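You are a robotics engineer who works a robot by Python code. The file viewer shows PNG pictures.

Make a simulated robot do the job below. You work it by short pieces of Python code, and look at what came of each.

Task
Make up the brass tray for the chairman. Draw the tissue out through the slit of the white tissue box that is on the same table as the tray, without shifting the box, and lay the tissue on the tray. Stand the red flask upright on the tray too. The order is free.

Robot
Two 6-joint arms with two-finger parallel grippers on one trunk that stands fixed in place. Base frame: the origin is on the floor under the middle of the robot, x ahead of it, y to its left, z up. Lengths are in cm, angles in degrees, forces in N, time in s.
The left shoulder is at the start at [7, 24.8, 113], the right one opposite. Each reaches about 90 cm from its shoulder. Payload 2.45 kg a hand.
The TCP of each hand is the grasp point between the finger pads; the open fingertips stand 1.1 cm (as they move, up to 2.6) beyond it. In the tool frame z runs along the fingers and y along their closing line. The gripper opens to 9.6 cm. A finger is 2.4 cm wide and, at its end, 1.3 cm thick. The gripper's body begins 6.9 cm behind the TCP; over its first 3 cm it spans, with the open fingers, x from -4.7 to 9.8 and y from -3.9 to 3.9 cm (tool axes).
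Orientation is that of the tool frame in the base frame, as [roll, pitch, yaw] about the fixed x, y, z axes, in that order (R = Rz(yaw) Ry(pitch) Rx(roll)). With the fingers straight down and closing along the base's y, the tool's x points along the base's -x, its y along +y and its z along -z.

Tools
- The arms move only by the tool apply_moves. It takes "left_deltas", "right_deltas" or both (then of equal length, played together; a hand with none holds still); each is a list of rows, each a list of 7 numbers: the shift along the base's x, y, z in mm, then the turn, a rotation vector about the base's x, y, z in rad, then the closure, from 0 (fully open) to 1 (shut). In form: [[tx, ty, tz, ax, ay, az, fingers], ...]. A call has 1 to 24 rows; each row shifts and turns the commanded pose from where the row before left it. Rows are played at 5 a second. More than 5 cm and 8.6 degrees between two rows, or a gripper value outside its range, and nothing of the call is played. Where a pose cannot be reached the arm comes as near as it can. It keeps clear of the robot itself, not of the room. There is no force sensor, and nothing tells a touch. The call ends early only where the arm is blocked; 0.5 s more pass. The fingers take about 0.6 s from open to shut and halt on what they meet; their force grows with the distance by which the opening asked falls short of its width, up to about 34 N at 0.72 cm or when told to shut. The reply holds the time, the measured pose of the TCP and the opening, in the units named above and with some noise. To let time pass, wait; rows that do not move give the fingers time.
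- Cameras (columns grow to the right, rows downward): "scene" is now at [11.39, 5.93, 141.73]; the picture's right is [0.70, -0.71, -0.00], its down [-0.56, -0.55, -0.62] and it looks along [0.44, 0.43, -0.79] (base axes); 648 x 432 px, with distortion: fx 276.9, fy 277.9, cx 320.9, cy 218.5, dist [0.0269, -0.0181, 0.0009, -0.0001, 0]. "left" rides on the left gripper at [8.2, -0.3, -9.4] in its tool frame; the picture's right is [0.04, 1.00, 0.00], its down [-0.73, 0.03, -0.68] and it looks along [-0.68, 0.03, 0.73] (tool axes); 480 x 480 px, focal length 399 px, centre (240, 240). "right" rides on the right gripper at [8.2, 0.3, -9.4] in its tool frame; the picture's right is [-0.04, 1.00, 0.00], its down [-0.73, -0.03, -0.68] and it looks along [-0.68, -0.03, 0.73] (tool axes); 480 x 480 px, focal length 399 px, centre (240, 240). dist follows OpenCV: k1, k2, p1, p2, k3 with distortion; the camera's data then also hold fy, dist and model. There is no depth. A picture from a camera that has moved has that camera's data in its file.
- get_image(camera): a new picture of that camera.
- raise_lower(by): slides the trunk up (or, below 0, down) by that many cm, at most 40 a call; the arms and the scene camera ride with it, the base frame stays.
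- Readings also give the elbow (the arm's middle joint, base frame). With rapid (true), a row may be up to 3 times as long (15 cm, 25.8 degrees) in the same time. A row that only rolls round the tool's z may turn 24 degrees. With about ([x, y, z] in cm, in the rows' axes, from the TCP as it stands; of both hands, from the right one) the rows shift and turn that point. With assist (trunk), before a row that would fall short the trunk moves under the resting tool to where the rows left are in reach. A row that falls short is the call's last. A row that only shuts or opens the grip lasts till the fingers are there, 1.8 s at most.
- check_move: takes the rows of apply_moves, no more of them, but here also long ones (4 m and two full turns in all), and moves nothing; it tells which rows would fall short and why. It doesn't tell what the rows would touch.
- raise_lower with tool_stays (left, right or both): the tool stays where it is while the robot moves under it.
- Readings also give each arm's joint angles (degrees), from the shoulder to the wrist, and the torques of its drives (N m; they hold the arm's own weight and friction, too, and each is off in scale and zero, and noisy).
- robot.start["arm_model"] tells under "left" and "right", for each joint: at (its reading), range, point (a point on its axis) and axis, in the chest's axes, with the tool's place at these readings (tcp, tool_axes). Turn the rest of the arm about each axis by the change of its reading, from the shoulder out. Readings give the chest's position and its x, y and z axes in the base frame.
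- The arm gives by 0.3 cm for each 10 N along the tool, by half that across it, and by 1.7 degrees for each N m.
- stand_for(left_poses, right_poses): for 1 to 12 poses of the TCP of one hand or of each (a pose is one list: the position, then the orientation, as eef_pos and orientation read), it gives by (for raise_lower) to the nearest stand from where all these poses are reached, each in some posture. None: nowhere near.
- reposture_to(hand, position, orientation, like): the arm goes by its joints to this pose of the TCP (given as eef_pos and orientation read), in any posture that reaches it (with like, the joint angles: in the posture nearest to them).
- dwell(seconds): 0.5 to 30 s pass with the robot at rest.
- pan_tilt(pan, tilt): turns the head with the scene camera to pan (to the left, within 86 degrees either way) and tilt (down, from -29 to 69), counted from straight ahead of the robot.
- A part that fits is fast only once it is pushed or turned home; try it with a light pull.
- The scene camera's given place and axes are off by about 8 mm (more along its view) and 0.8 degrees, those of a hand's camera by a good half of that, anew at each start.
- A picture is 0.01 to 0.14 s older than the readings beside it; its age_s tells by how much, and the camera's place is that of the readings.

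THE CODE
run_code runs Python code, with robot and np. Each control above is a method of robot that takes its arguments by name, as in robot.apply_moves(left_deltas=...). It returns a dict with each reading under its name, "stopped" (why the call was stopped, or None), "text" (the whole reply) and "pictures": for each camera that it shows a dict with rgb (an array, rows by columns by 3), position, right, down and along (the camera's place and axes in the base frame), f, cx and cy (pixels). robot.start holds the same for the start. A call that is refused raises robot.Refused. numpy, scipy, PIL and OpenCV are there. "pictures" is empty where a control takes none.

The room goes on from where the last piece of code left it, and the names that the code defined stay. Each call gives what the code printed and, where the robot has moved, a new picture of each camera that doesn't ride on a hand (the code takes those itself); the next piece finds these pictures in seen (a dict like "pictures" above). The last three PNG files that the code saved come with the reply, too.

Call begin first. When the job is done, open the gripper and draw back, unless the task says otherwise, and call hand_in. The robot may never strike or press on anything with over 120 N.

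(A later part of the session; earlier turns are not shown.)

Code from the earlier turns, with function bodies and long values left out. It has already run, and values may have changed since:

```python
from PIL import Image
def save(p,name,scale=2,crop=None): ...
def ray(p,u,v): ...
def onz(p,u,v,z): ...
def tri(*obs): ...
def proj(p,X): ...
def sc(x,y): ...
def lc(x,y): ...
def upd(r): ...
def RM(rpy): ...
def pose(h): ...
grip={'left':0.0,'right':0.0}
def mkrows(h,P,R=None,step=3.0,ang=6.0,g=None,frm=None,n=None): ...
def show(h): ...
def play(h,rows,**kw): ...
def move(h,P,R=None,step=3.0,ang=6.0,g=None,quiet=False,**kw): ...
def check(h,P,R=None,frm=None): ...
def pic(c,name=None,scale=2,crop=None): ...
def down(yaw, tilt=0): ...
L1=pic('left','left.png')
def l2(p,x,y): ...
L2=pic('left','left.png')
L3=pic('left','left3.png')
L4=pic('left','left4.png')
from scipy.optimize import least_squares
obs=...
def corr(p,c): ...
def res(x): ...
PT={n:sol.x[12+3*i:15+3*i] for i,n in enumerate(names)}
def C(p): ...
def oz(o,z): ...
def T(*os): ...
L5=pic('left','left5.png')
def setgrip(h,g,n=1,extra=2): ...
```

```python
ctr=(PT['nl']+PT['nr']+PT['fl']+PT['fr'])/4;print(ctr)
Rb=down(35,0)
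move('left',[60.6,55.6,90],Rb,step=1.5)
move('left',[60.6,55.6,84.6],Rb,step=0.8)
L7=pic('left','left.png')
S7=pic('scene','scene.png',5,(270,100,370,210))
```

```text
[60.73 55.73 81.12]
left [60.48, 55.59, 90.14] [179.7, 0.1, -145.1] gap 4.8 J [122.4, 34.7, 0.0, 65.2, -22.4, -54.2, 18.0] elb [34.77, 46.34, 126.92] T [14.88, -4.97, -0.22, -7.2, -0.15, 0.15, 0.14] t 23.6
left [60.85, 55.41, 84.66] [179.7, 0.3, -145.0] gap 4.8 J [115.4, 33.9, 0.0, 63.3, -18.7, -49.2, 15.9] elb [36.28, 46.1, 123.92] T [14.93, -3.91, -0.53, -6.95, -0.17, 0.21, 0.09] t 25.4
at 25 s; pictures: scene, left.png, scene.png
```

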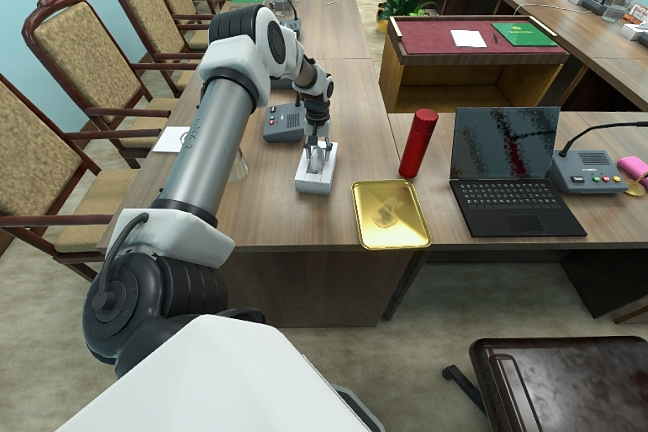

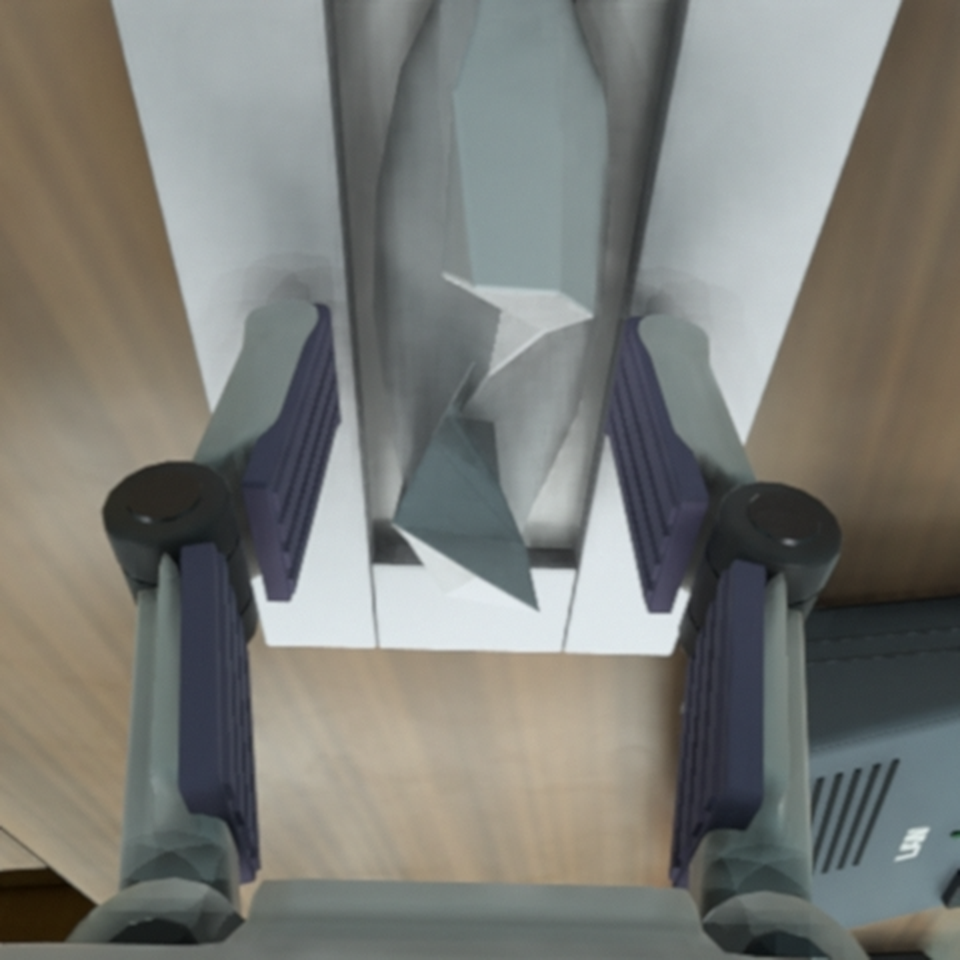

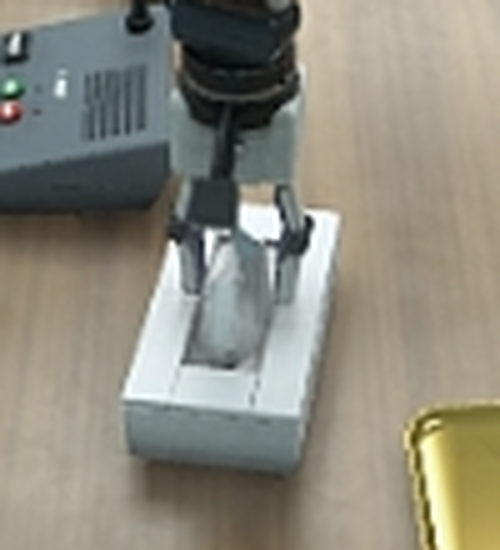

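```python
play('left',[[-0.6,1.0,-2,0,0,0,0.5]])
setgrip('left',0.8,n=4)
pic('left','left_a.png')
setgrip('left',1.0,n=4)
L8=pic('left','left.png')
S8=pic('scene','scene.png',5,(270,100,370,210))
```

```text
left [60.9, 55.54, 84.49] [179.8, 0.0, -145.0] gap 2.06 J [114.9, 34.0, 0.0, 62.7, -18.3, -49.4, 15.7] elb [36.76, 45.73, 123.4] T [13.15, -3.15, -0.61, -7.33, -0.33, 0.16, 0.1] t 29.2
left [60.87, 55.55, 84.49] [179.7, 0.1, -145.0] gap 1.5 J [115.0, 34.0, 0.0, 62.9, -18.5, -49.3, 15.7] elb [36.65, 46.02, 123.44] T [13.08, -4.23, -0.18, -6.17, -0.04, -0.08, 0.15] t 31.0
at 31 s; pictures: scene, left_a.png, left.png, scene.png
```

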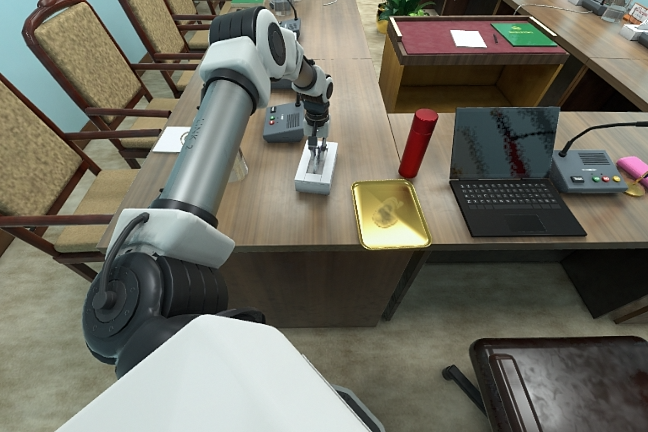

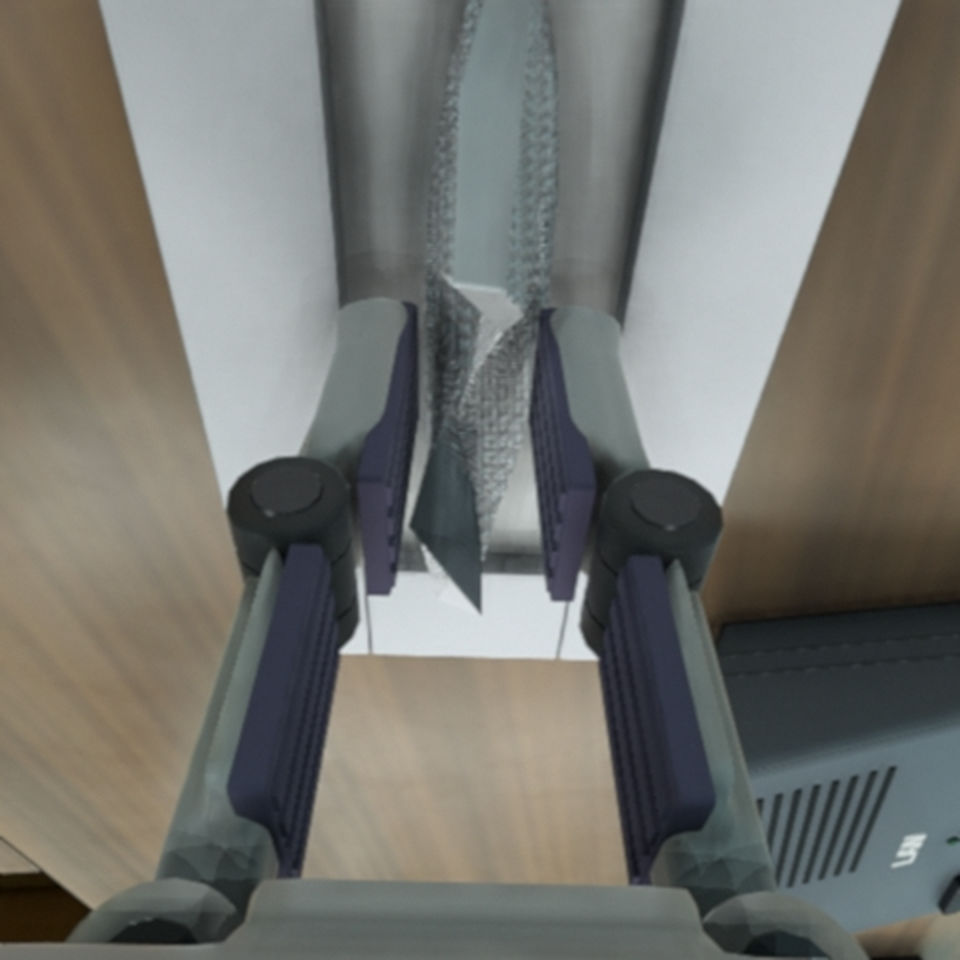

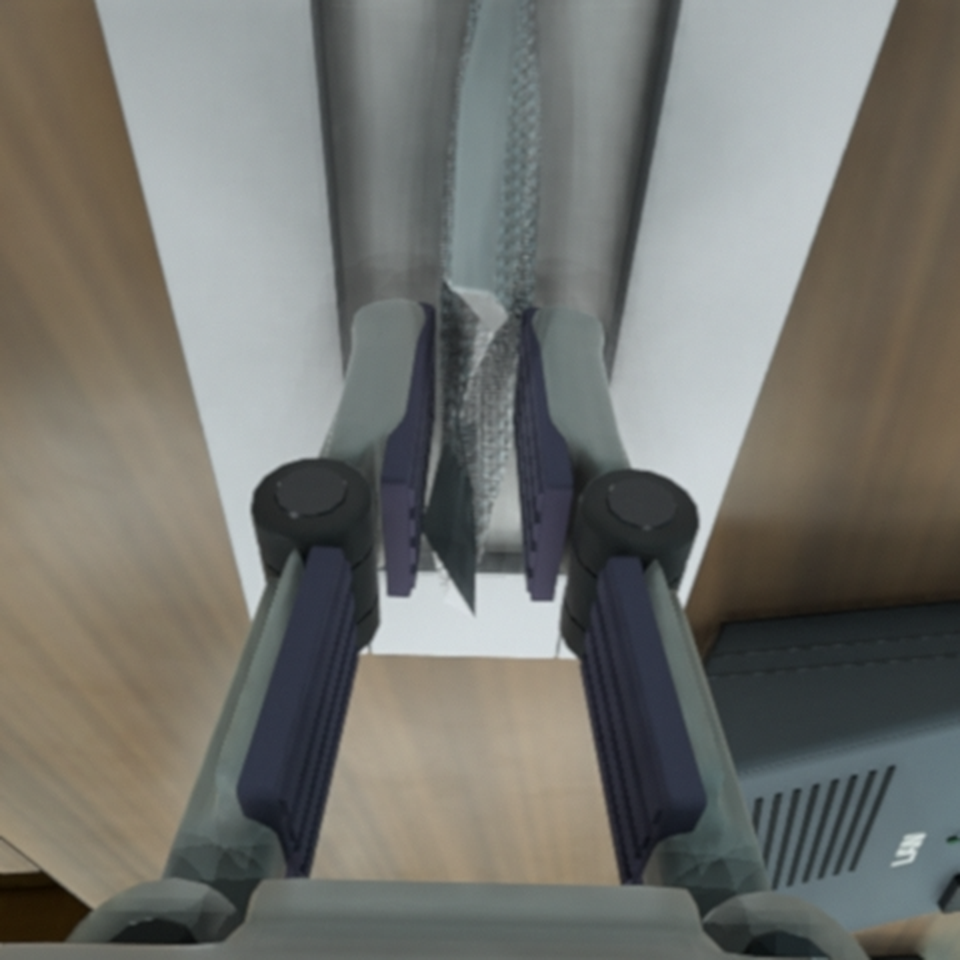

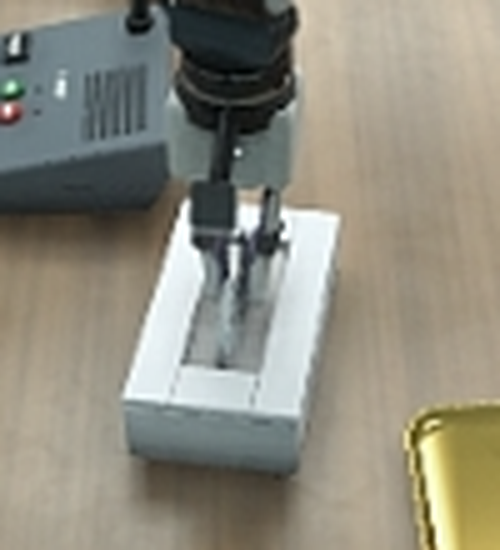

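```python
def overlay(p,name,pts,scale=2,crop=None):
    from PIL import ImageDraw
    im=Image.fromarray(p['rgb']); ox,oy=0,0
    if crop: im=im.crop(crop);ox,oy=crop[:2]
    im=im.resize((int(im.width*scale),int(im.height*scale)),Image.LANCZOS);d=ImageDraw.Draw(im)
    for X in pts:
        u,v=(proj(C(p),X)+.5-[ox,oy])*scale
        d.line([u-6,v,u+6,v],fill=(255,0,0));d.line([u,v-6,u,v+6],fill=(255,0,0))
    im.save(name)
BOX=[PT[n] for n in ['nl','nr','fl','fr','nlb','nrb','snr','snl','sfr']]
play('left',[[0,0,2,0,0,0,1]]*5);show('left')
L9=pic('left');overlay(L9,'left.png',BOX)
S9=pic('scene');overlay(S9,'scene.png',BOX,5,(270,100,370,210))
```

```text
left [60.73, 55.53, 85.22] [179.7, -0.1, -144.9] gap 1.5 J [116.2, 34.2, 0.0, 63.4, -19.2, -50.1, 16.2] elb [36.15, 46.06, 123.71] T [14.61, -4.84, -0.37, -7.44, -0.09, -0.03, 0.11] t 32.4
at 32 s; pictures: scene, left.png, scene.png
```

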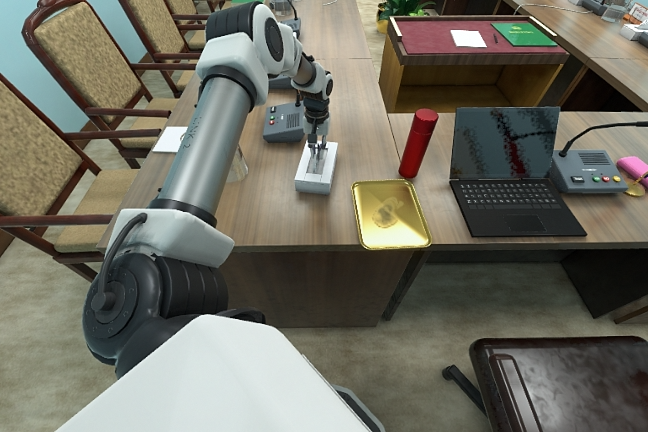

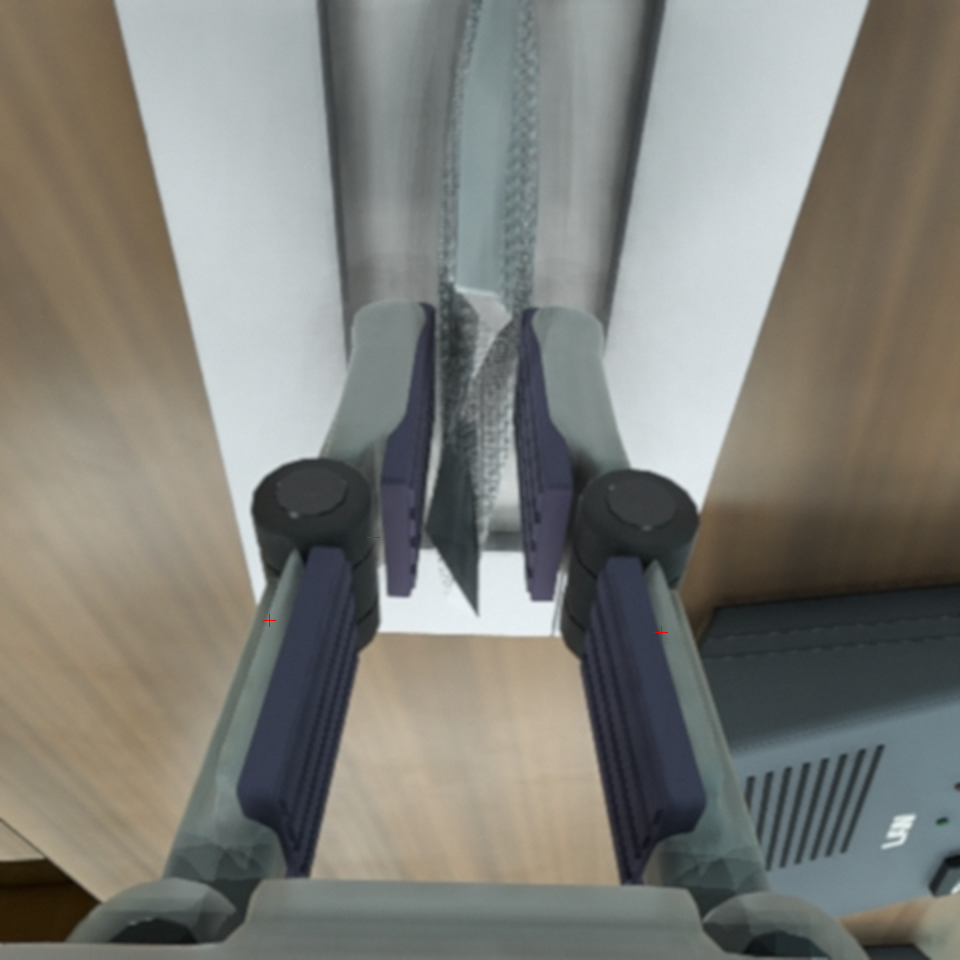

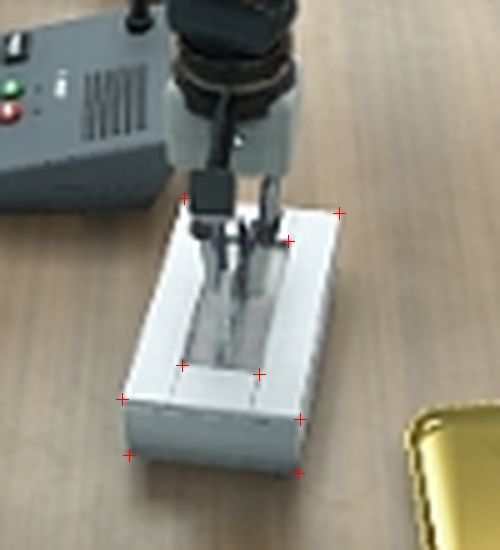

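```python
def look():
    global Ln,Sn
    Ln=pic('left');overlay(Ln,'left.png',BOX)
    Sn=pic('scene');overlay(Sn,'scene.png',BOX,5,(270,90,370,210))
play('left',[[0,0,2,0,0,0,1]]*8);show('left');look()
```

```text
left [60.81, 55.5, 86.89] [179.7, -0.1, -144.9] gap 1.5 J [118.2, 34.4, 0.0, 63.8, -20.2, -51.5, 16.8] elb [35.96, 46.09, 124.9] T [15.12, -5.08, -0.57, -6.82, -0.15, 0.13, 0.16] t 34.5
at 35 s; pictures: scene, left.png, scene.png
```

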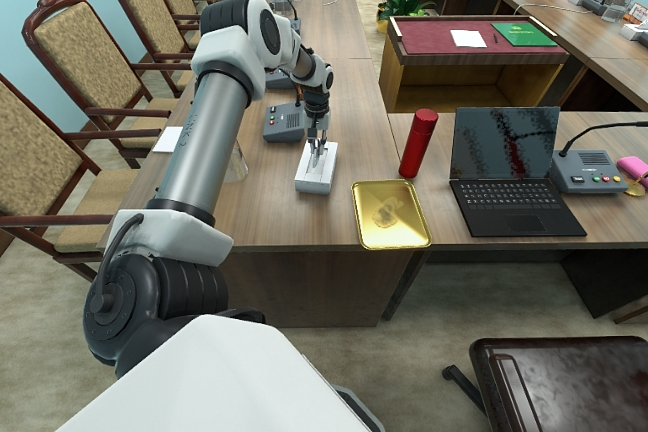

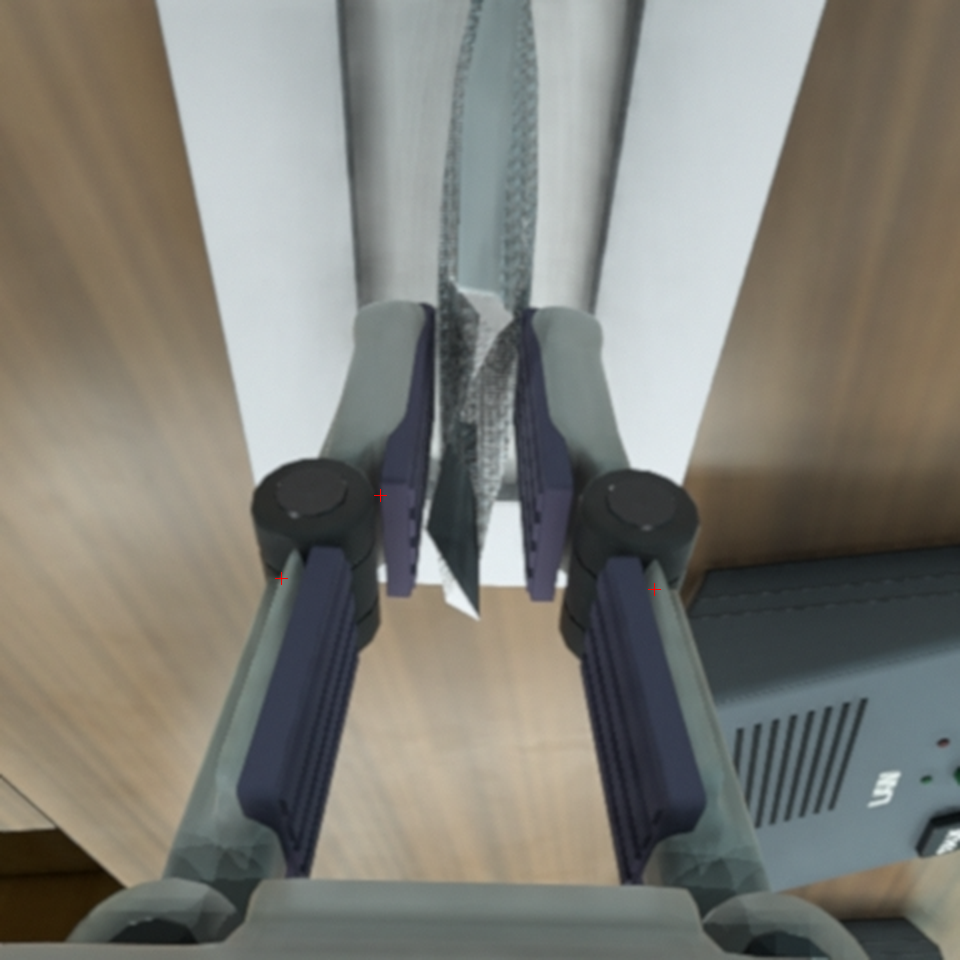

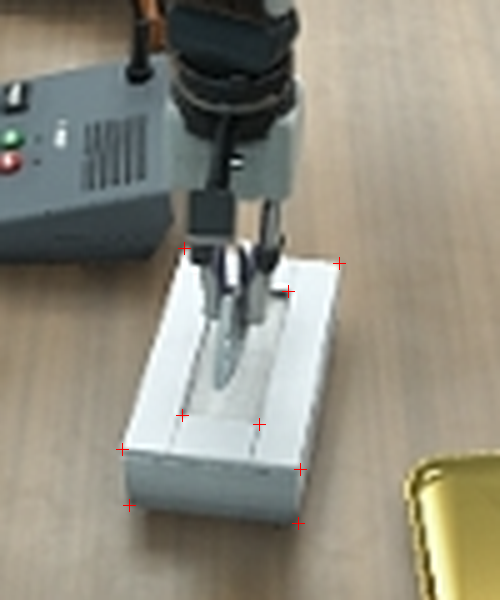

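```python
play('left',[[0,0,2.5,0,0,0,1]]*12);show('left');look()
```

```text
left [60.74, 55.69, 89.9] [179.7, -0.1, -144.9] gap 1.5 J [121.7, 34.6, 0.0, 64.4, -21.9, -54.3, 17.7] elb [34.82, 46.4, 126.86] T [14.14, -5.55, -0.09, -6.81, -0.15, 0.09, 0.06] t 37.2
at 37 s; pictures: scene, left.png, scene.png
```

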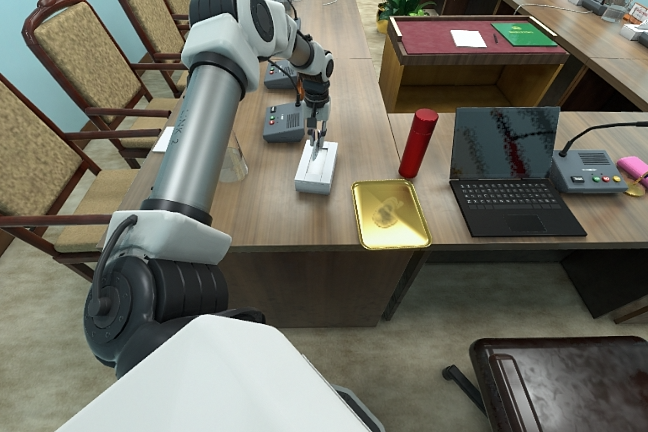

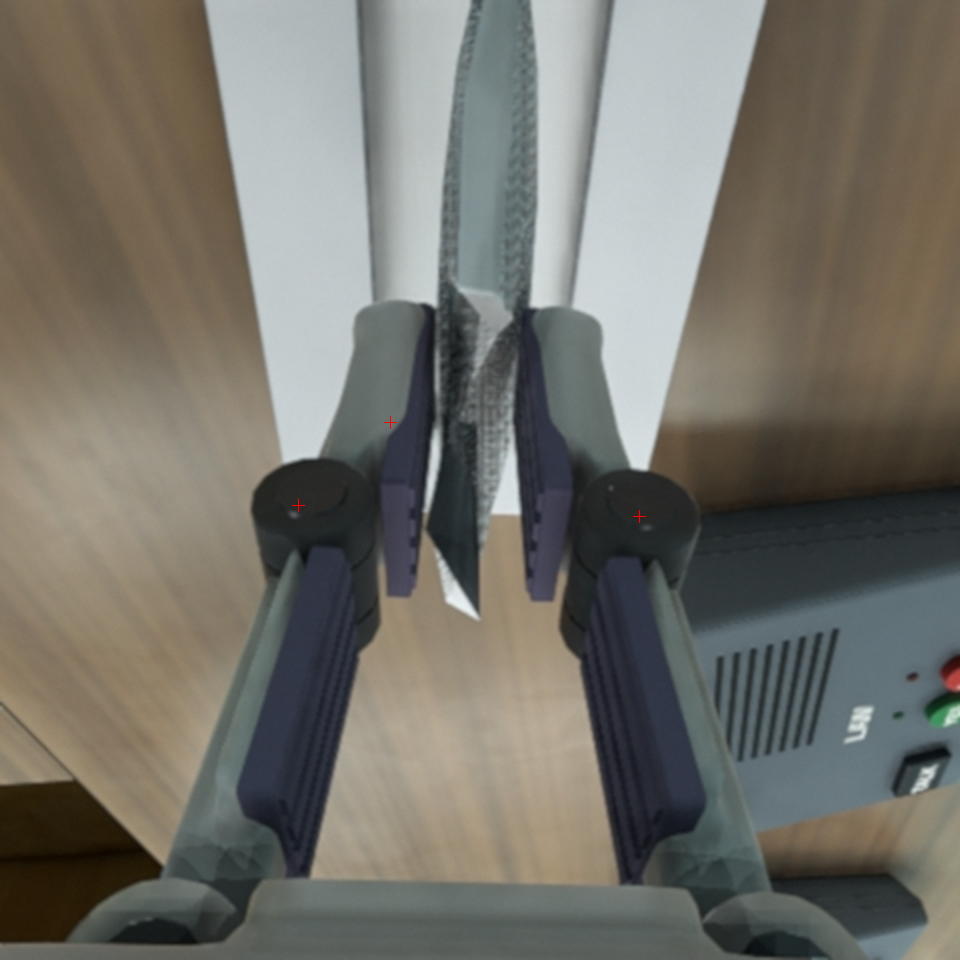

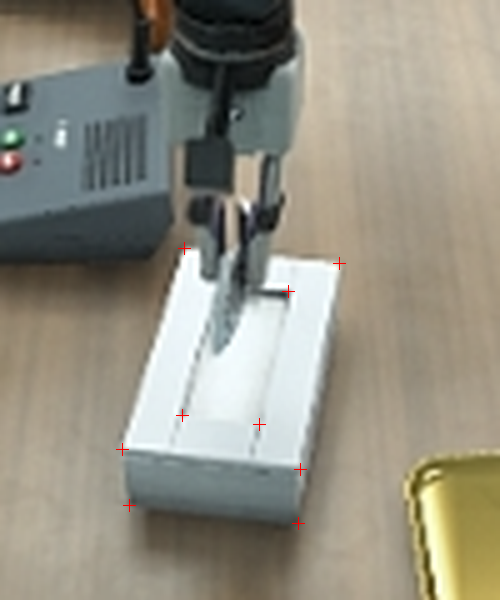

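```python
play('left',[[0,0,5,0,0,0,1]]*16);show('left');look()
```

```text
left [60.87, 55.57, 98.02] [179.7, -0.1, -144.9] gap 1.5 J [129.8, 34.3, 0.0, 63.5, -24.2, -63.0, 18.8] elb [32.63, 46.09, 130.75] T [14.42, -6.37, 0.09, -7.87, -0.21, 0.09, 0.14] t 40.8
at 41 s; pictures: scene, left.png, scene.png
```

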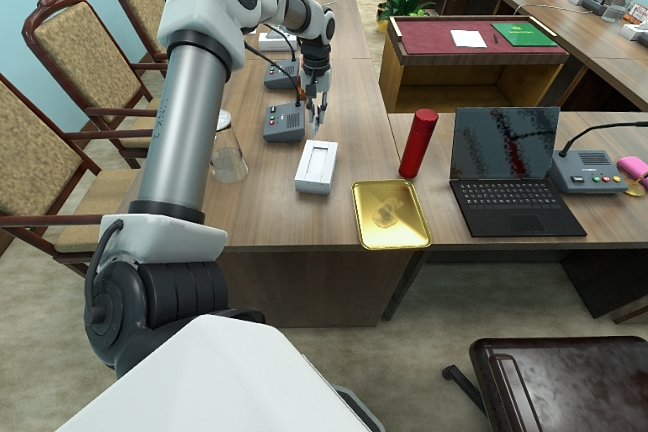

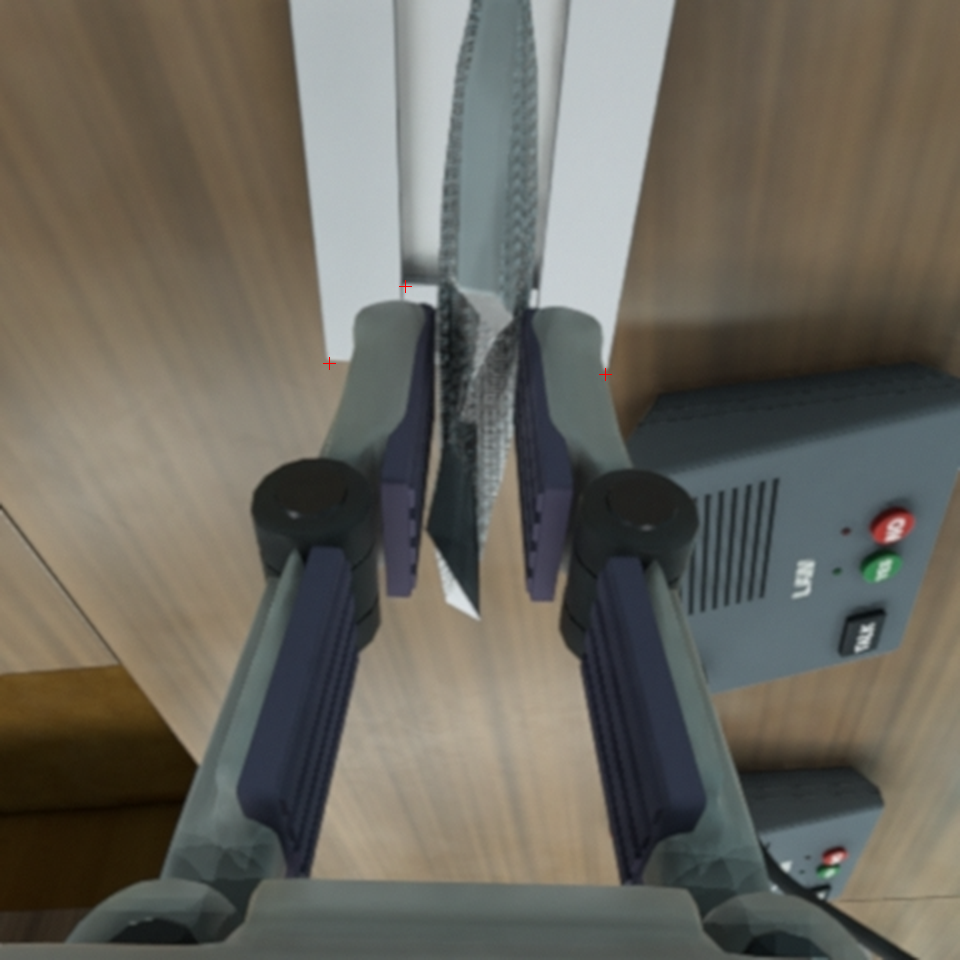

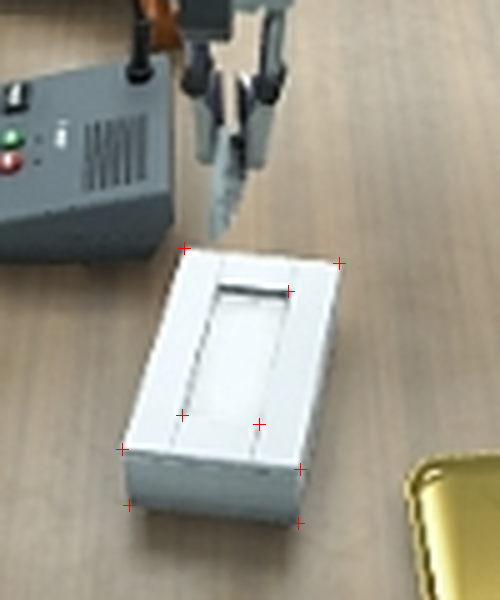

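```python
check('left',[58,26,98],down(136,0))
check('right',[55,0,98],down(80,15))
move('left',[58,34,98],down(90,0),step=2,ang=5)
move('left',[58.5,24.5,95],down(136,0),step=2,ang=5)
Sn=pic('scene','scene.png',5,(330,110,450,260))
Ln=pic('left','left.png')
```

```text
every row is in reach
right hand would fall short: row 8, 9, 10, 11, 12 (row 8: the arm would meet the robot's body; short by 2.5 cm and 7.0 degrees; no clear posture reaches the last pose from here; it does with the tool turned by [24.0, 16.0, 6.0] degrees about the base axes; with assist the robot looks for a place from which the rows are in reach)
left [57.92, 34.24, 97.82] [-179.8, 0.6, -89.9] gap 1.5 J [139.3, 13.6, 0.0, 94.2, -15.5, -44.7, 92.2] elb [33.33, 33.6, 138.55] T [13.56, -2.69, -0.23, -7.07, -0.13, 0.2, 0.08] t 43.7
left [58.65, 24.48, 95.2] [179.7, -0.1, -43.9] gap 1.5 J [135.6, -0.5, 0.0, 95.1, 0.9, -40.4, 135.6] elb [35.55, 24.57, 137.55] T [13.73, 0.06, -0.31, -6.64, -0.18, 0.2, 0.08] t 46.6
at 47 s; pictures: scene, scene.png, left.png
```

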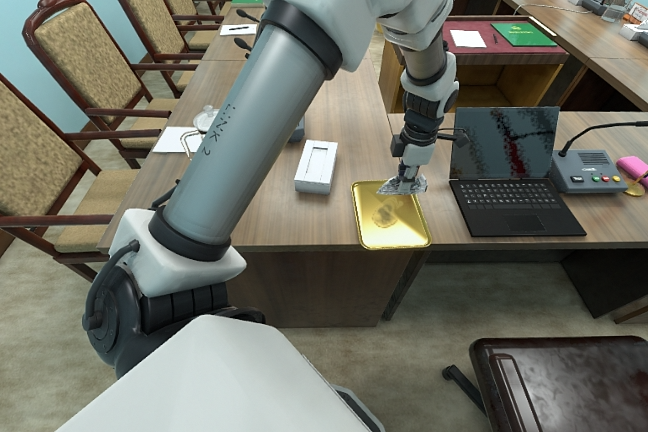

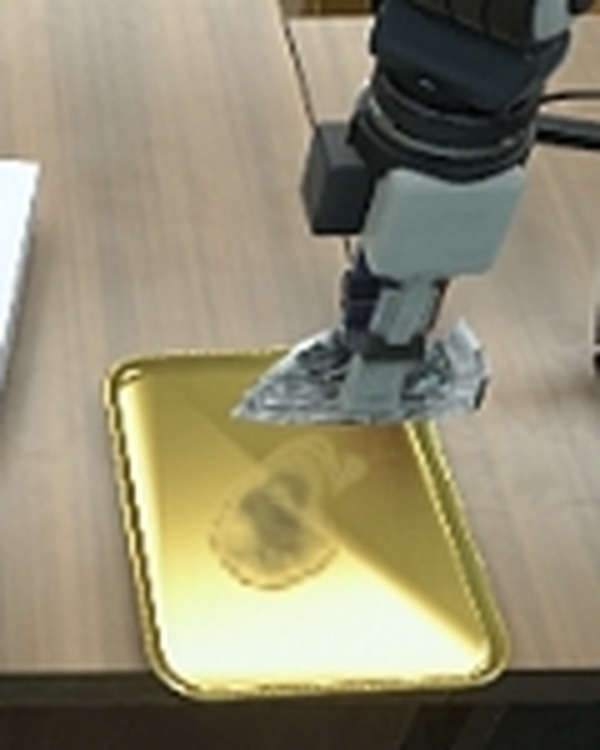

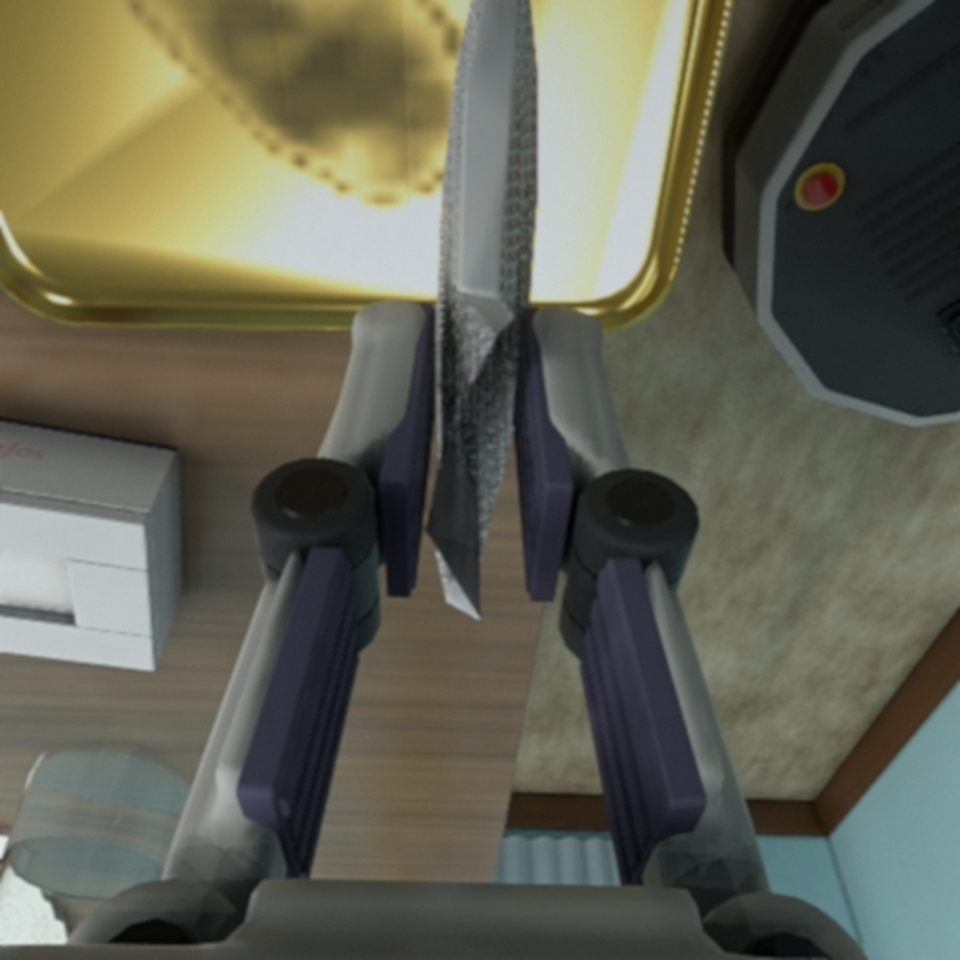

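```python
P,R=pose('left');n=R.as_matrix()[:,1]
for x,y in [(232,417),(478,412),(350,423),(466,320)]:
    o,d=ray(C(Sn),330+x/5-.5,110+y/5-.5);X=o+d*((P-o)@n)/(d@n);print(X,R.inv().apply(X-P))
for P_,h,t in [([62,-12,95],80,15),([60,-8,92],80,25),([55,-10,92],75,20),([62,-15,98],85,10)]:
    check('right',P_,down(h,t))
```

```text
[54.35 28.59 90.42] [-5.96 -0.    4.77]
[63.24 20.02 90.17] [ 6.39 -0.    5.04]
[58.7  24.39 89.68] [ 0.09 -0.    5.52]
[61.55 21.7  96.45] [ 4.02 -0.   -1.24]
every row is in reach
every row is in reach
every row is in reach
every row is in reach
at 47 s; pictures: scene
```

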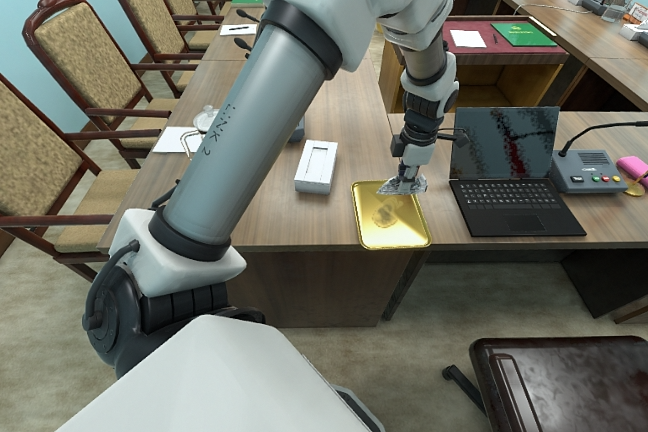

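```python
r=upd(robot.pan_tilt(pan=-20,tilt=51.6))
Sr=pic('scene','scene_r.png',1.5)
r=upd(robot.pan_tilt(pan=44.5,tilt=51.6))
```

```text
at 50 s; pictures: scene, scene_r.png
```

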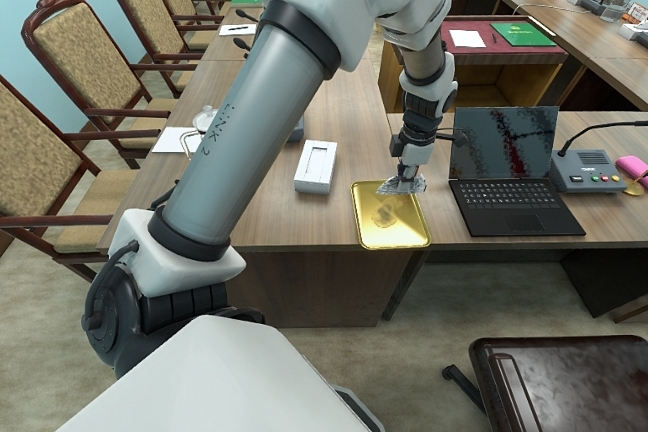

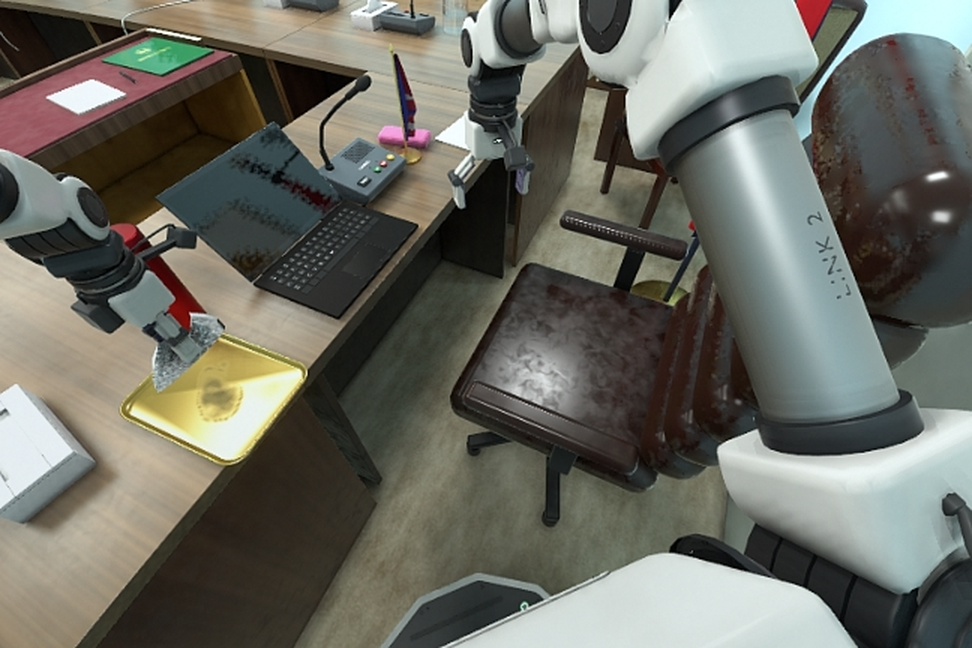

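```python
move('right',[62,-10,95],down(85,15),step=2,ang=5)
R1=pic('right','right.png')
```

```text
right [61.89, -9.99, 95.28] [179.8, 15.3, -95.0] gap 9.6 J [131.5, -12.5, 0.0, 85.6, 32.9, -46.0, -98.7] elb [36.65, -16.58, 134.74] T [27.15, 4.35, -0.04, -4.08, 0.23, -0.16, -0.18] t 55.0
at 55 s; pictures: scene, right.png
```

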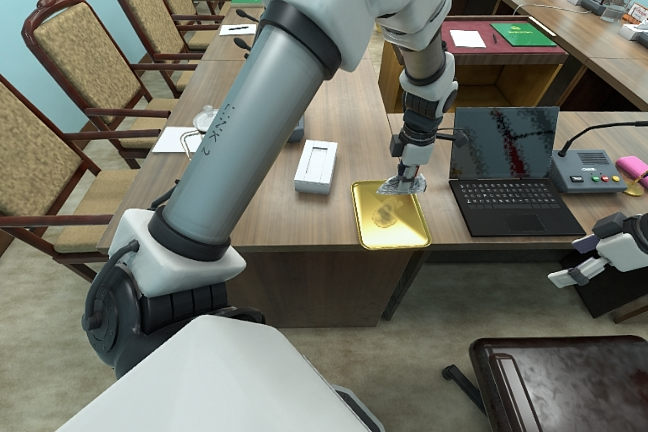

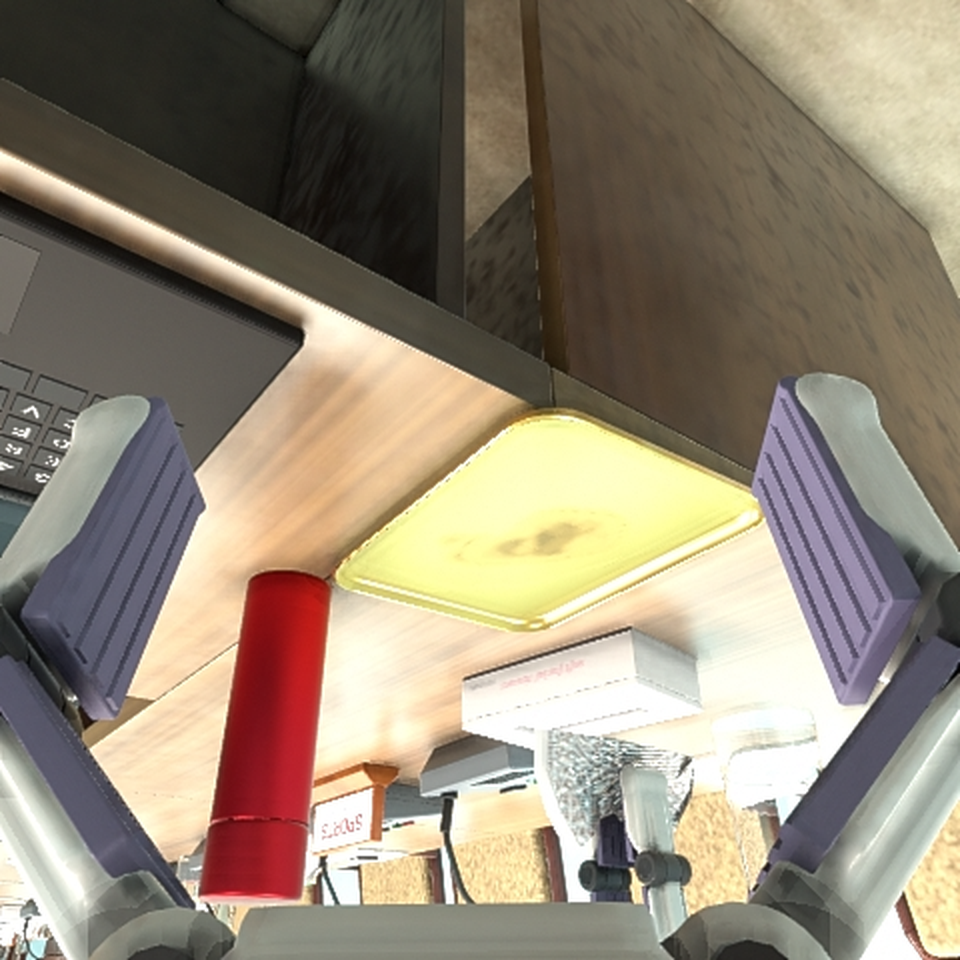

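```python
tc=np.array([62.6,27.8]);tu=np.array([np.cos(np.radians(46.5)),np.sin(np.radians(46.5))]);tv=np.array([-tu[1],tu[0]])
Pt=tc-4.8*tu+0.2*tv;print(Pt)
Rt=down(136.5,0)
move('left',[*Pt,85],Rt,step=1.2)
R2=pic('right','right.png',5,(220,190,400,380))
S2=pic('scene','scene.png',8,(340,160,445,260))
L10=pic('left','left.png')
```

```text
[59.15 24.46]
left [59.26, 24.44, 84.96] [-179.8, -0.2, -44.0] gap 1.5 J [123.4, -0.7, 0.0, 92.6, 0.6, -30.4, 136.1] elb [40.14, 24.39, 131.02] T [15.71, 0.42, -0.31, -5.25, -0.23, 0.14, 0.07] t 57.3
at 57 s; pictures: scene, right.png, scene.png, left.png
```

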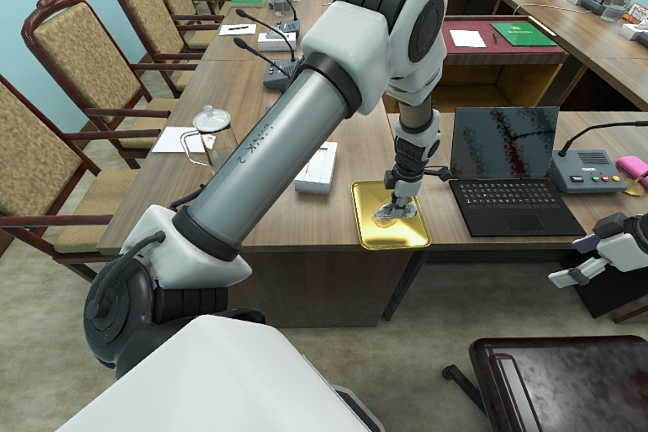

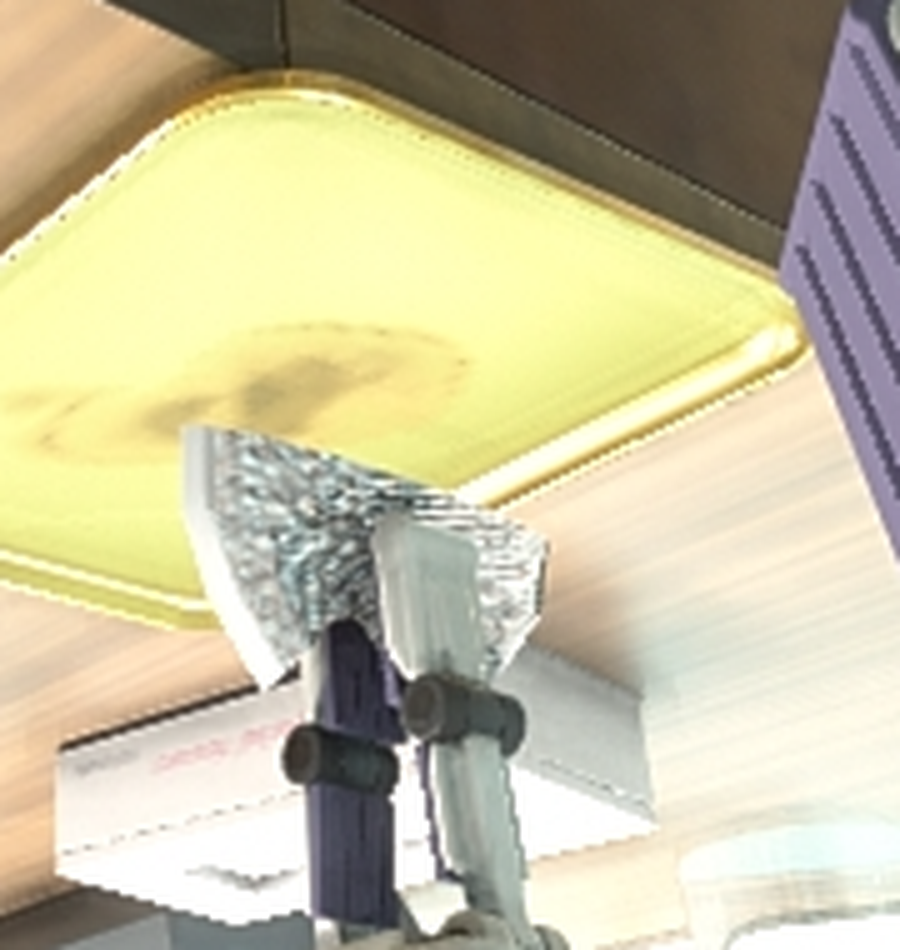

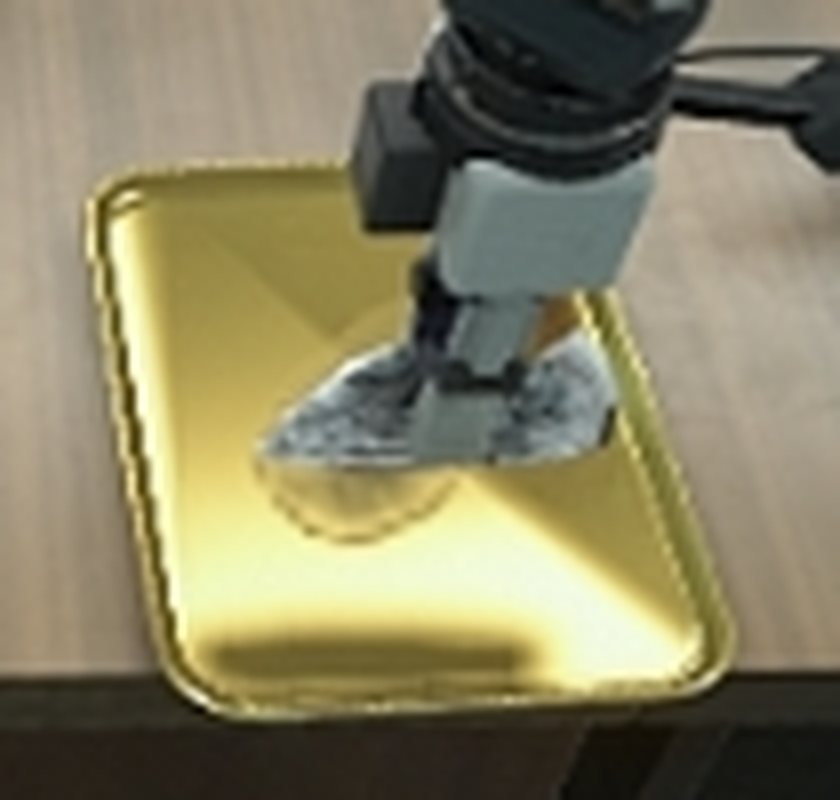

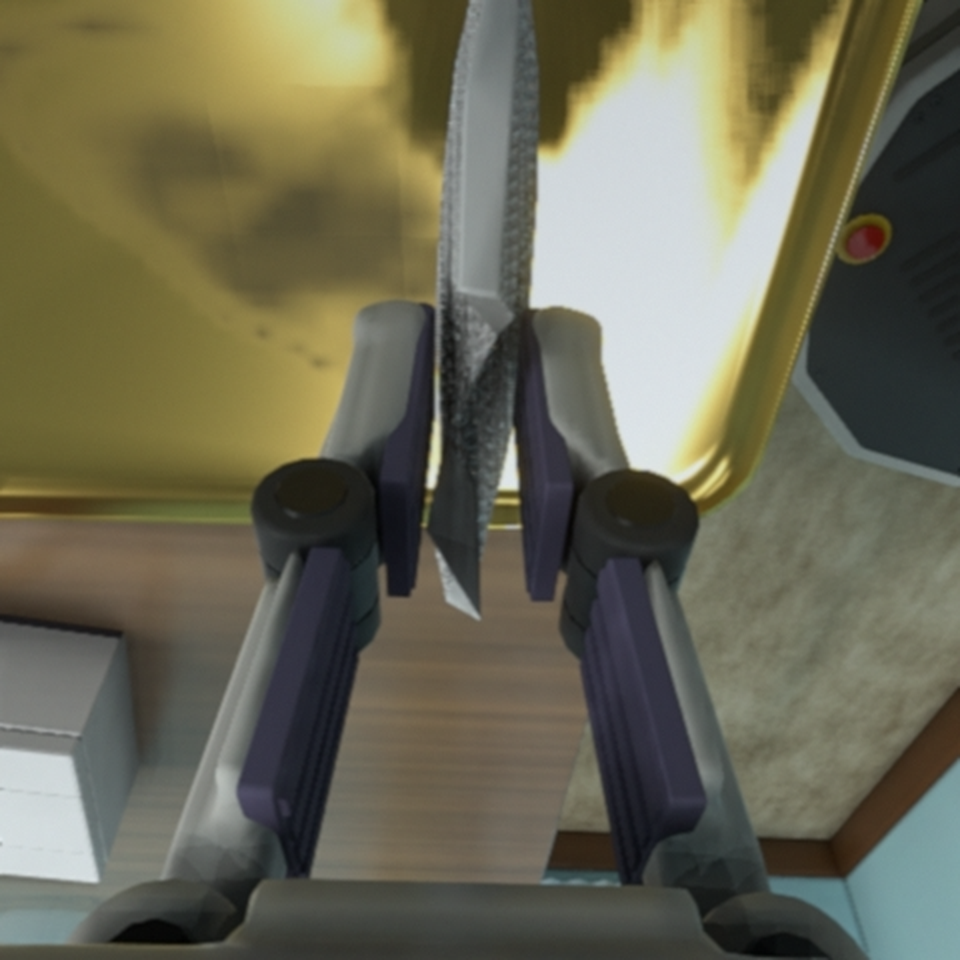

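```python
def r2(x,y): return (R2,220+x/5-.5,190+y/5-.5)
obs['nl']+= [r2(658,827)]; obs['nlb']+=[r2(645,695)]; obs['fr']+=[r2(57,873)]
obs['nrb']+=[l2(R1,633,628),l2(L10,122,632)]; obs['nr']+=[l2(L10,76,738)]; obs['nl']+=[l2(L10,99,881)]
obs['flask']+=[l2(R1,251,894)]
obs['stainA']=[l2(L3,402,183),l2(L4,337,230),l2(L1,127,263),r2(175,418),l2(L10,195,165)]
obs['stainB']=[l2(L3,354,243),l2(L4,257,240),l2(L1,75,295)]
names=list(obs)
def isR(p): return p is R1 or p is R2
X0=np.array([tri(*obs[n])[0] for n in names])
def res(x):
    r=list(x[:3]/0.3)+list(x[3:6]/0.35)+list(x[6:9]/0.7)+list(x[9:12]/0.6)+list(x[12:15]/0.3)+list(x[15:18]/0.4)
    for i,n in enumerate(names):
        for p,u,v in obs[n]:
            q=corr(p,x[6:12] if 'dist' in p else (x[12:18] if isR(p) else x[:6]))
            r+=list((proj(q,x[18+3*i:21+3*i])-[u,v])/(3 if n=='stainA' else 0.8))
    return np.array(r)
sol=least_squares(res,np.r_[np.zeros(18),X0.ravel()],loss='soft_l1')
cL=sol.x[:6];cS=sol.x[6:12];cR=sol.x[12:18];print(cL,cS,cR,np.sqrt(np.mean(res(sol.x)**2)))
PT={n:sol.x[18+3*i:21+3*i] for i,n in enumerate(names)}
for n in names: print(n,PT[n])
P,R=pose('left');n=R.as_matrix()[:,1]
for x,y,off in [(195,427,0),(385,475,-0.7),(385,522,-2.0),(548,540,0)]:
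    o,d=ray(corr(R2,cR),*r2(x,y)[1:]);X=o+d*((P-off*n-o)@n)/(d@n);print(X,R.inv().apply(X-P))
print(n)
```

```text
[ 0.07  0.14 -0.05 -0.12  0.07 -0.32] [ 0.04  0.54  0.07 -0.62  0.09  0.48] [-0.07 -0.08 -0.12  0.12 -0.16 -0.23] 0.8719416052371315
nl [49.4  54.57 81.28]
nr [55.84 45.59 80.79]
fr [72.03 57.02 81.29]
fl [65.72 65.95 81.38]
nlb [49.37 54.48 76.3 ]
nrb [55.71 45.51 76.33]
tc [106.72  59.74  75.56]
snr [56.75 49.95 81.35]
snl [53.96 54.   81.36]
sfr [67.38 57.47 81.35]
red [64.18 83.27 80.9 ]
green [66.22 85.41 80.97]
flask [82.08 33.6  97.33]
tipfar [61.8  57.68 85.87]
tipnear [57.6  54.92 85.4 ]
stainA [64.34 28.5  76.48]
stainB [68.14 26.87 76.74]
[63.52 20.35 81.2 ] [5.89 0.   3.78]
[59.21 23.53 81.19] [0.58 0.7  3.77]
[59.37 21.56 83.3 ] [2.08 2.   1.66]
[55.01 28.56 80.95] [-5.93  0.    3.99]
[-0.69 -0.72 -0.  ]
at 57 s; pictures: none, as the robot has not moved
```

```python
def C(p): return corr(p,cS if 'dist' in p else cL)
Pt=tc-4.8*tu
move('left',[*Pt,81.2],Rt,step=0.6)
R3=pic('right','right.png',5,(220,190,400,380))
S3=pic('scene','scene.png',8,(340,160,445,260))
L11=pic('left','left.png')
```

```text
left [59.31, 24.3, 81.25] [-179.9, -0.1, -43.6] gap 1.5 J [118.6, -0.8, 0.0, 90.7, 0.7, -27.5, 136.6] elb [41.46, 24.22, 128.28] T [15.53, -0.62, -0.06, -4.58, -0.1, 0.2, 0.06] t 59.2
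at 59 s; pictures: scene, right.png, scene.png, left.png
```

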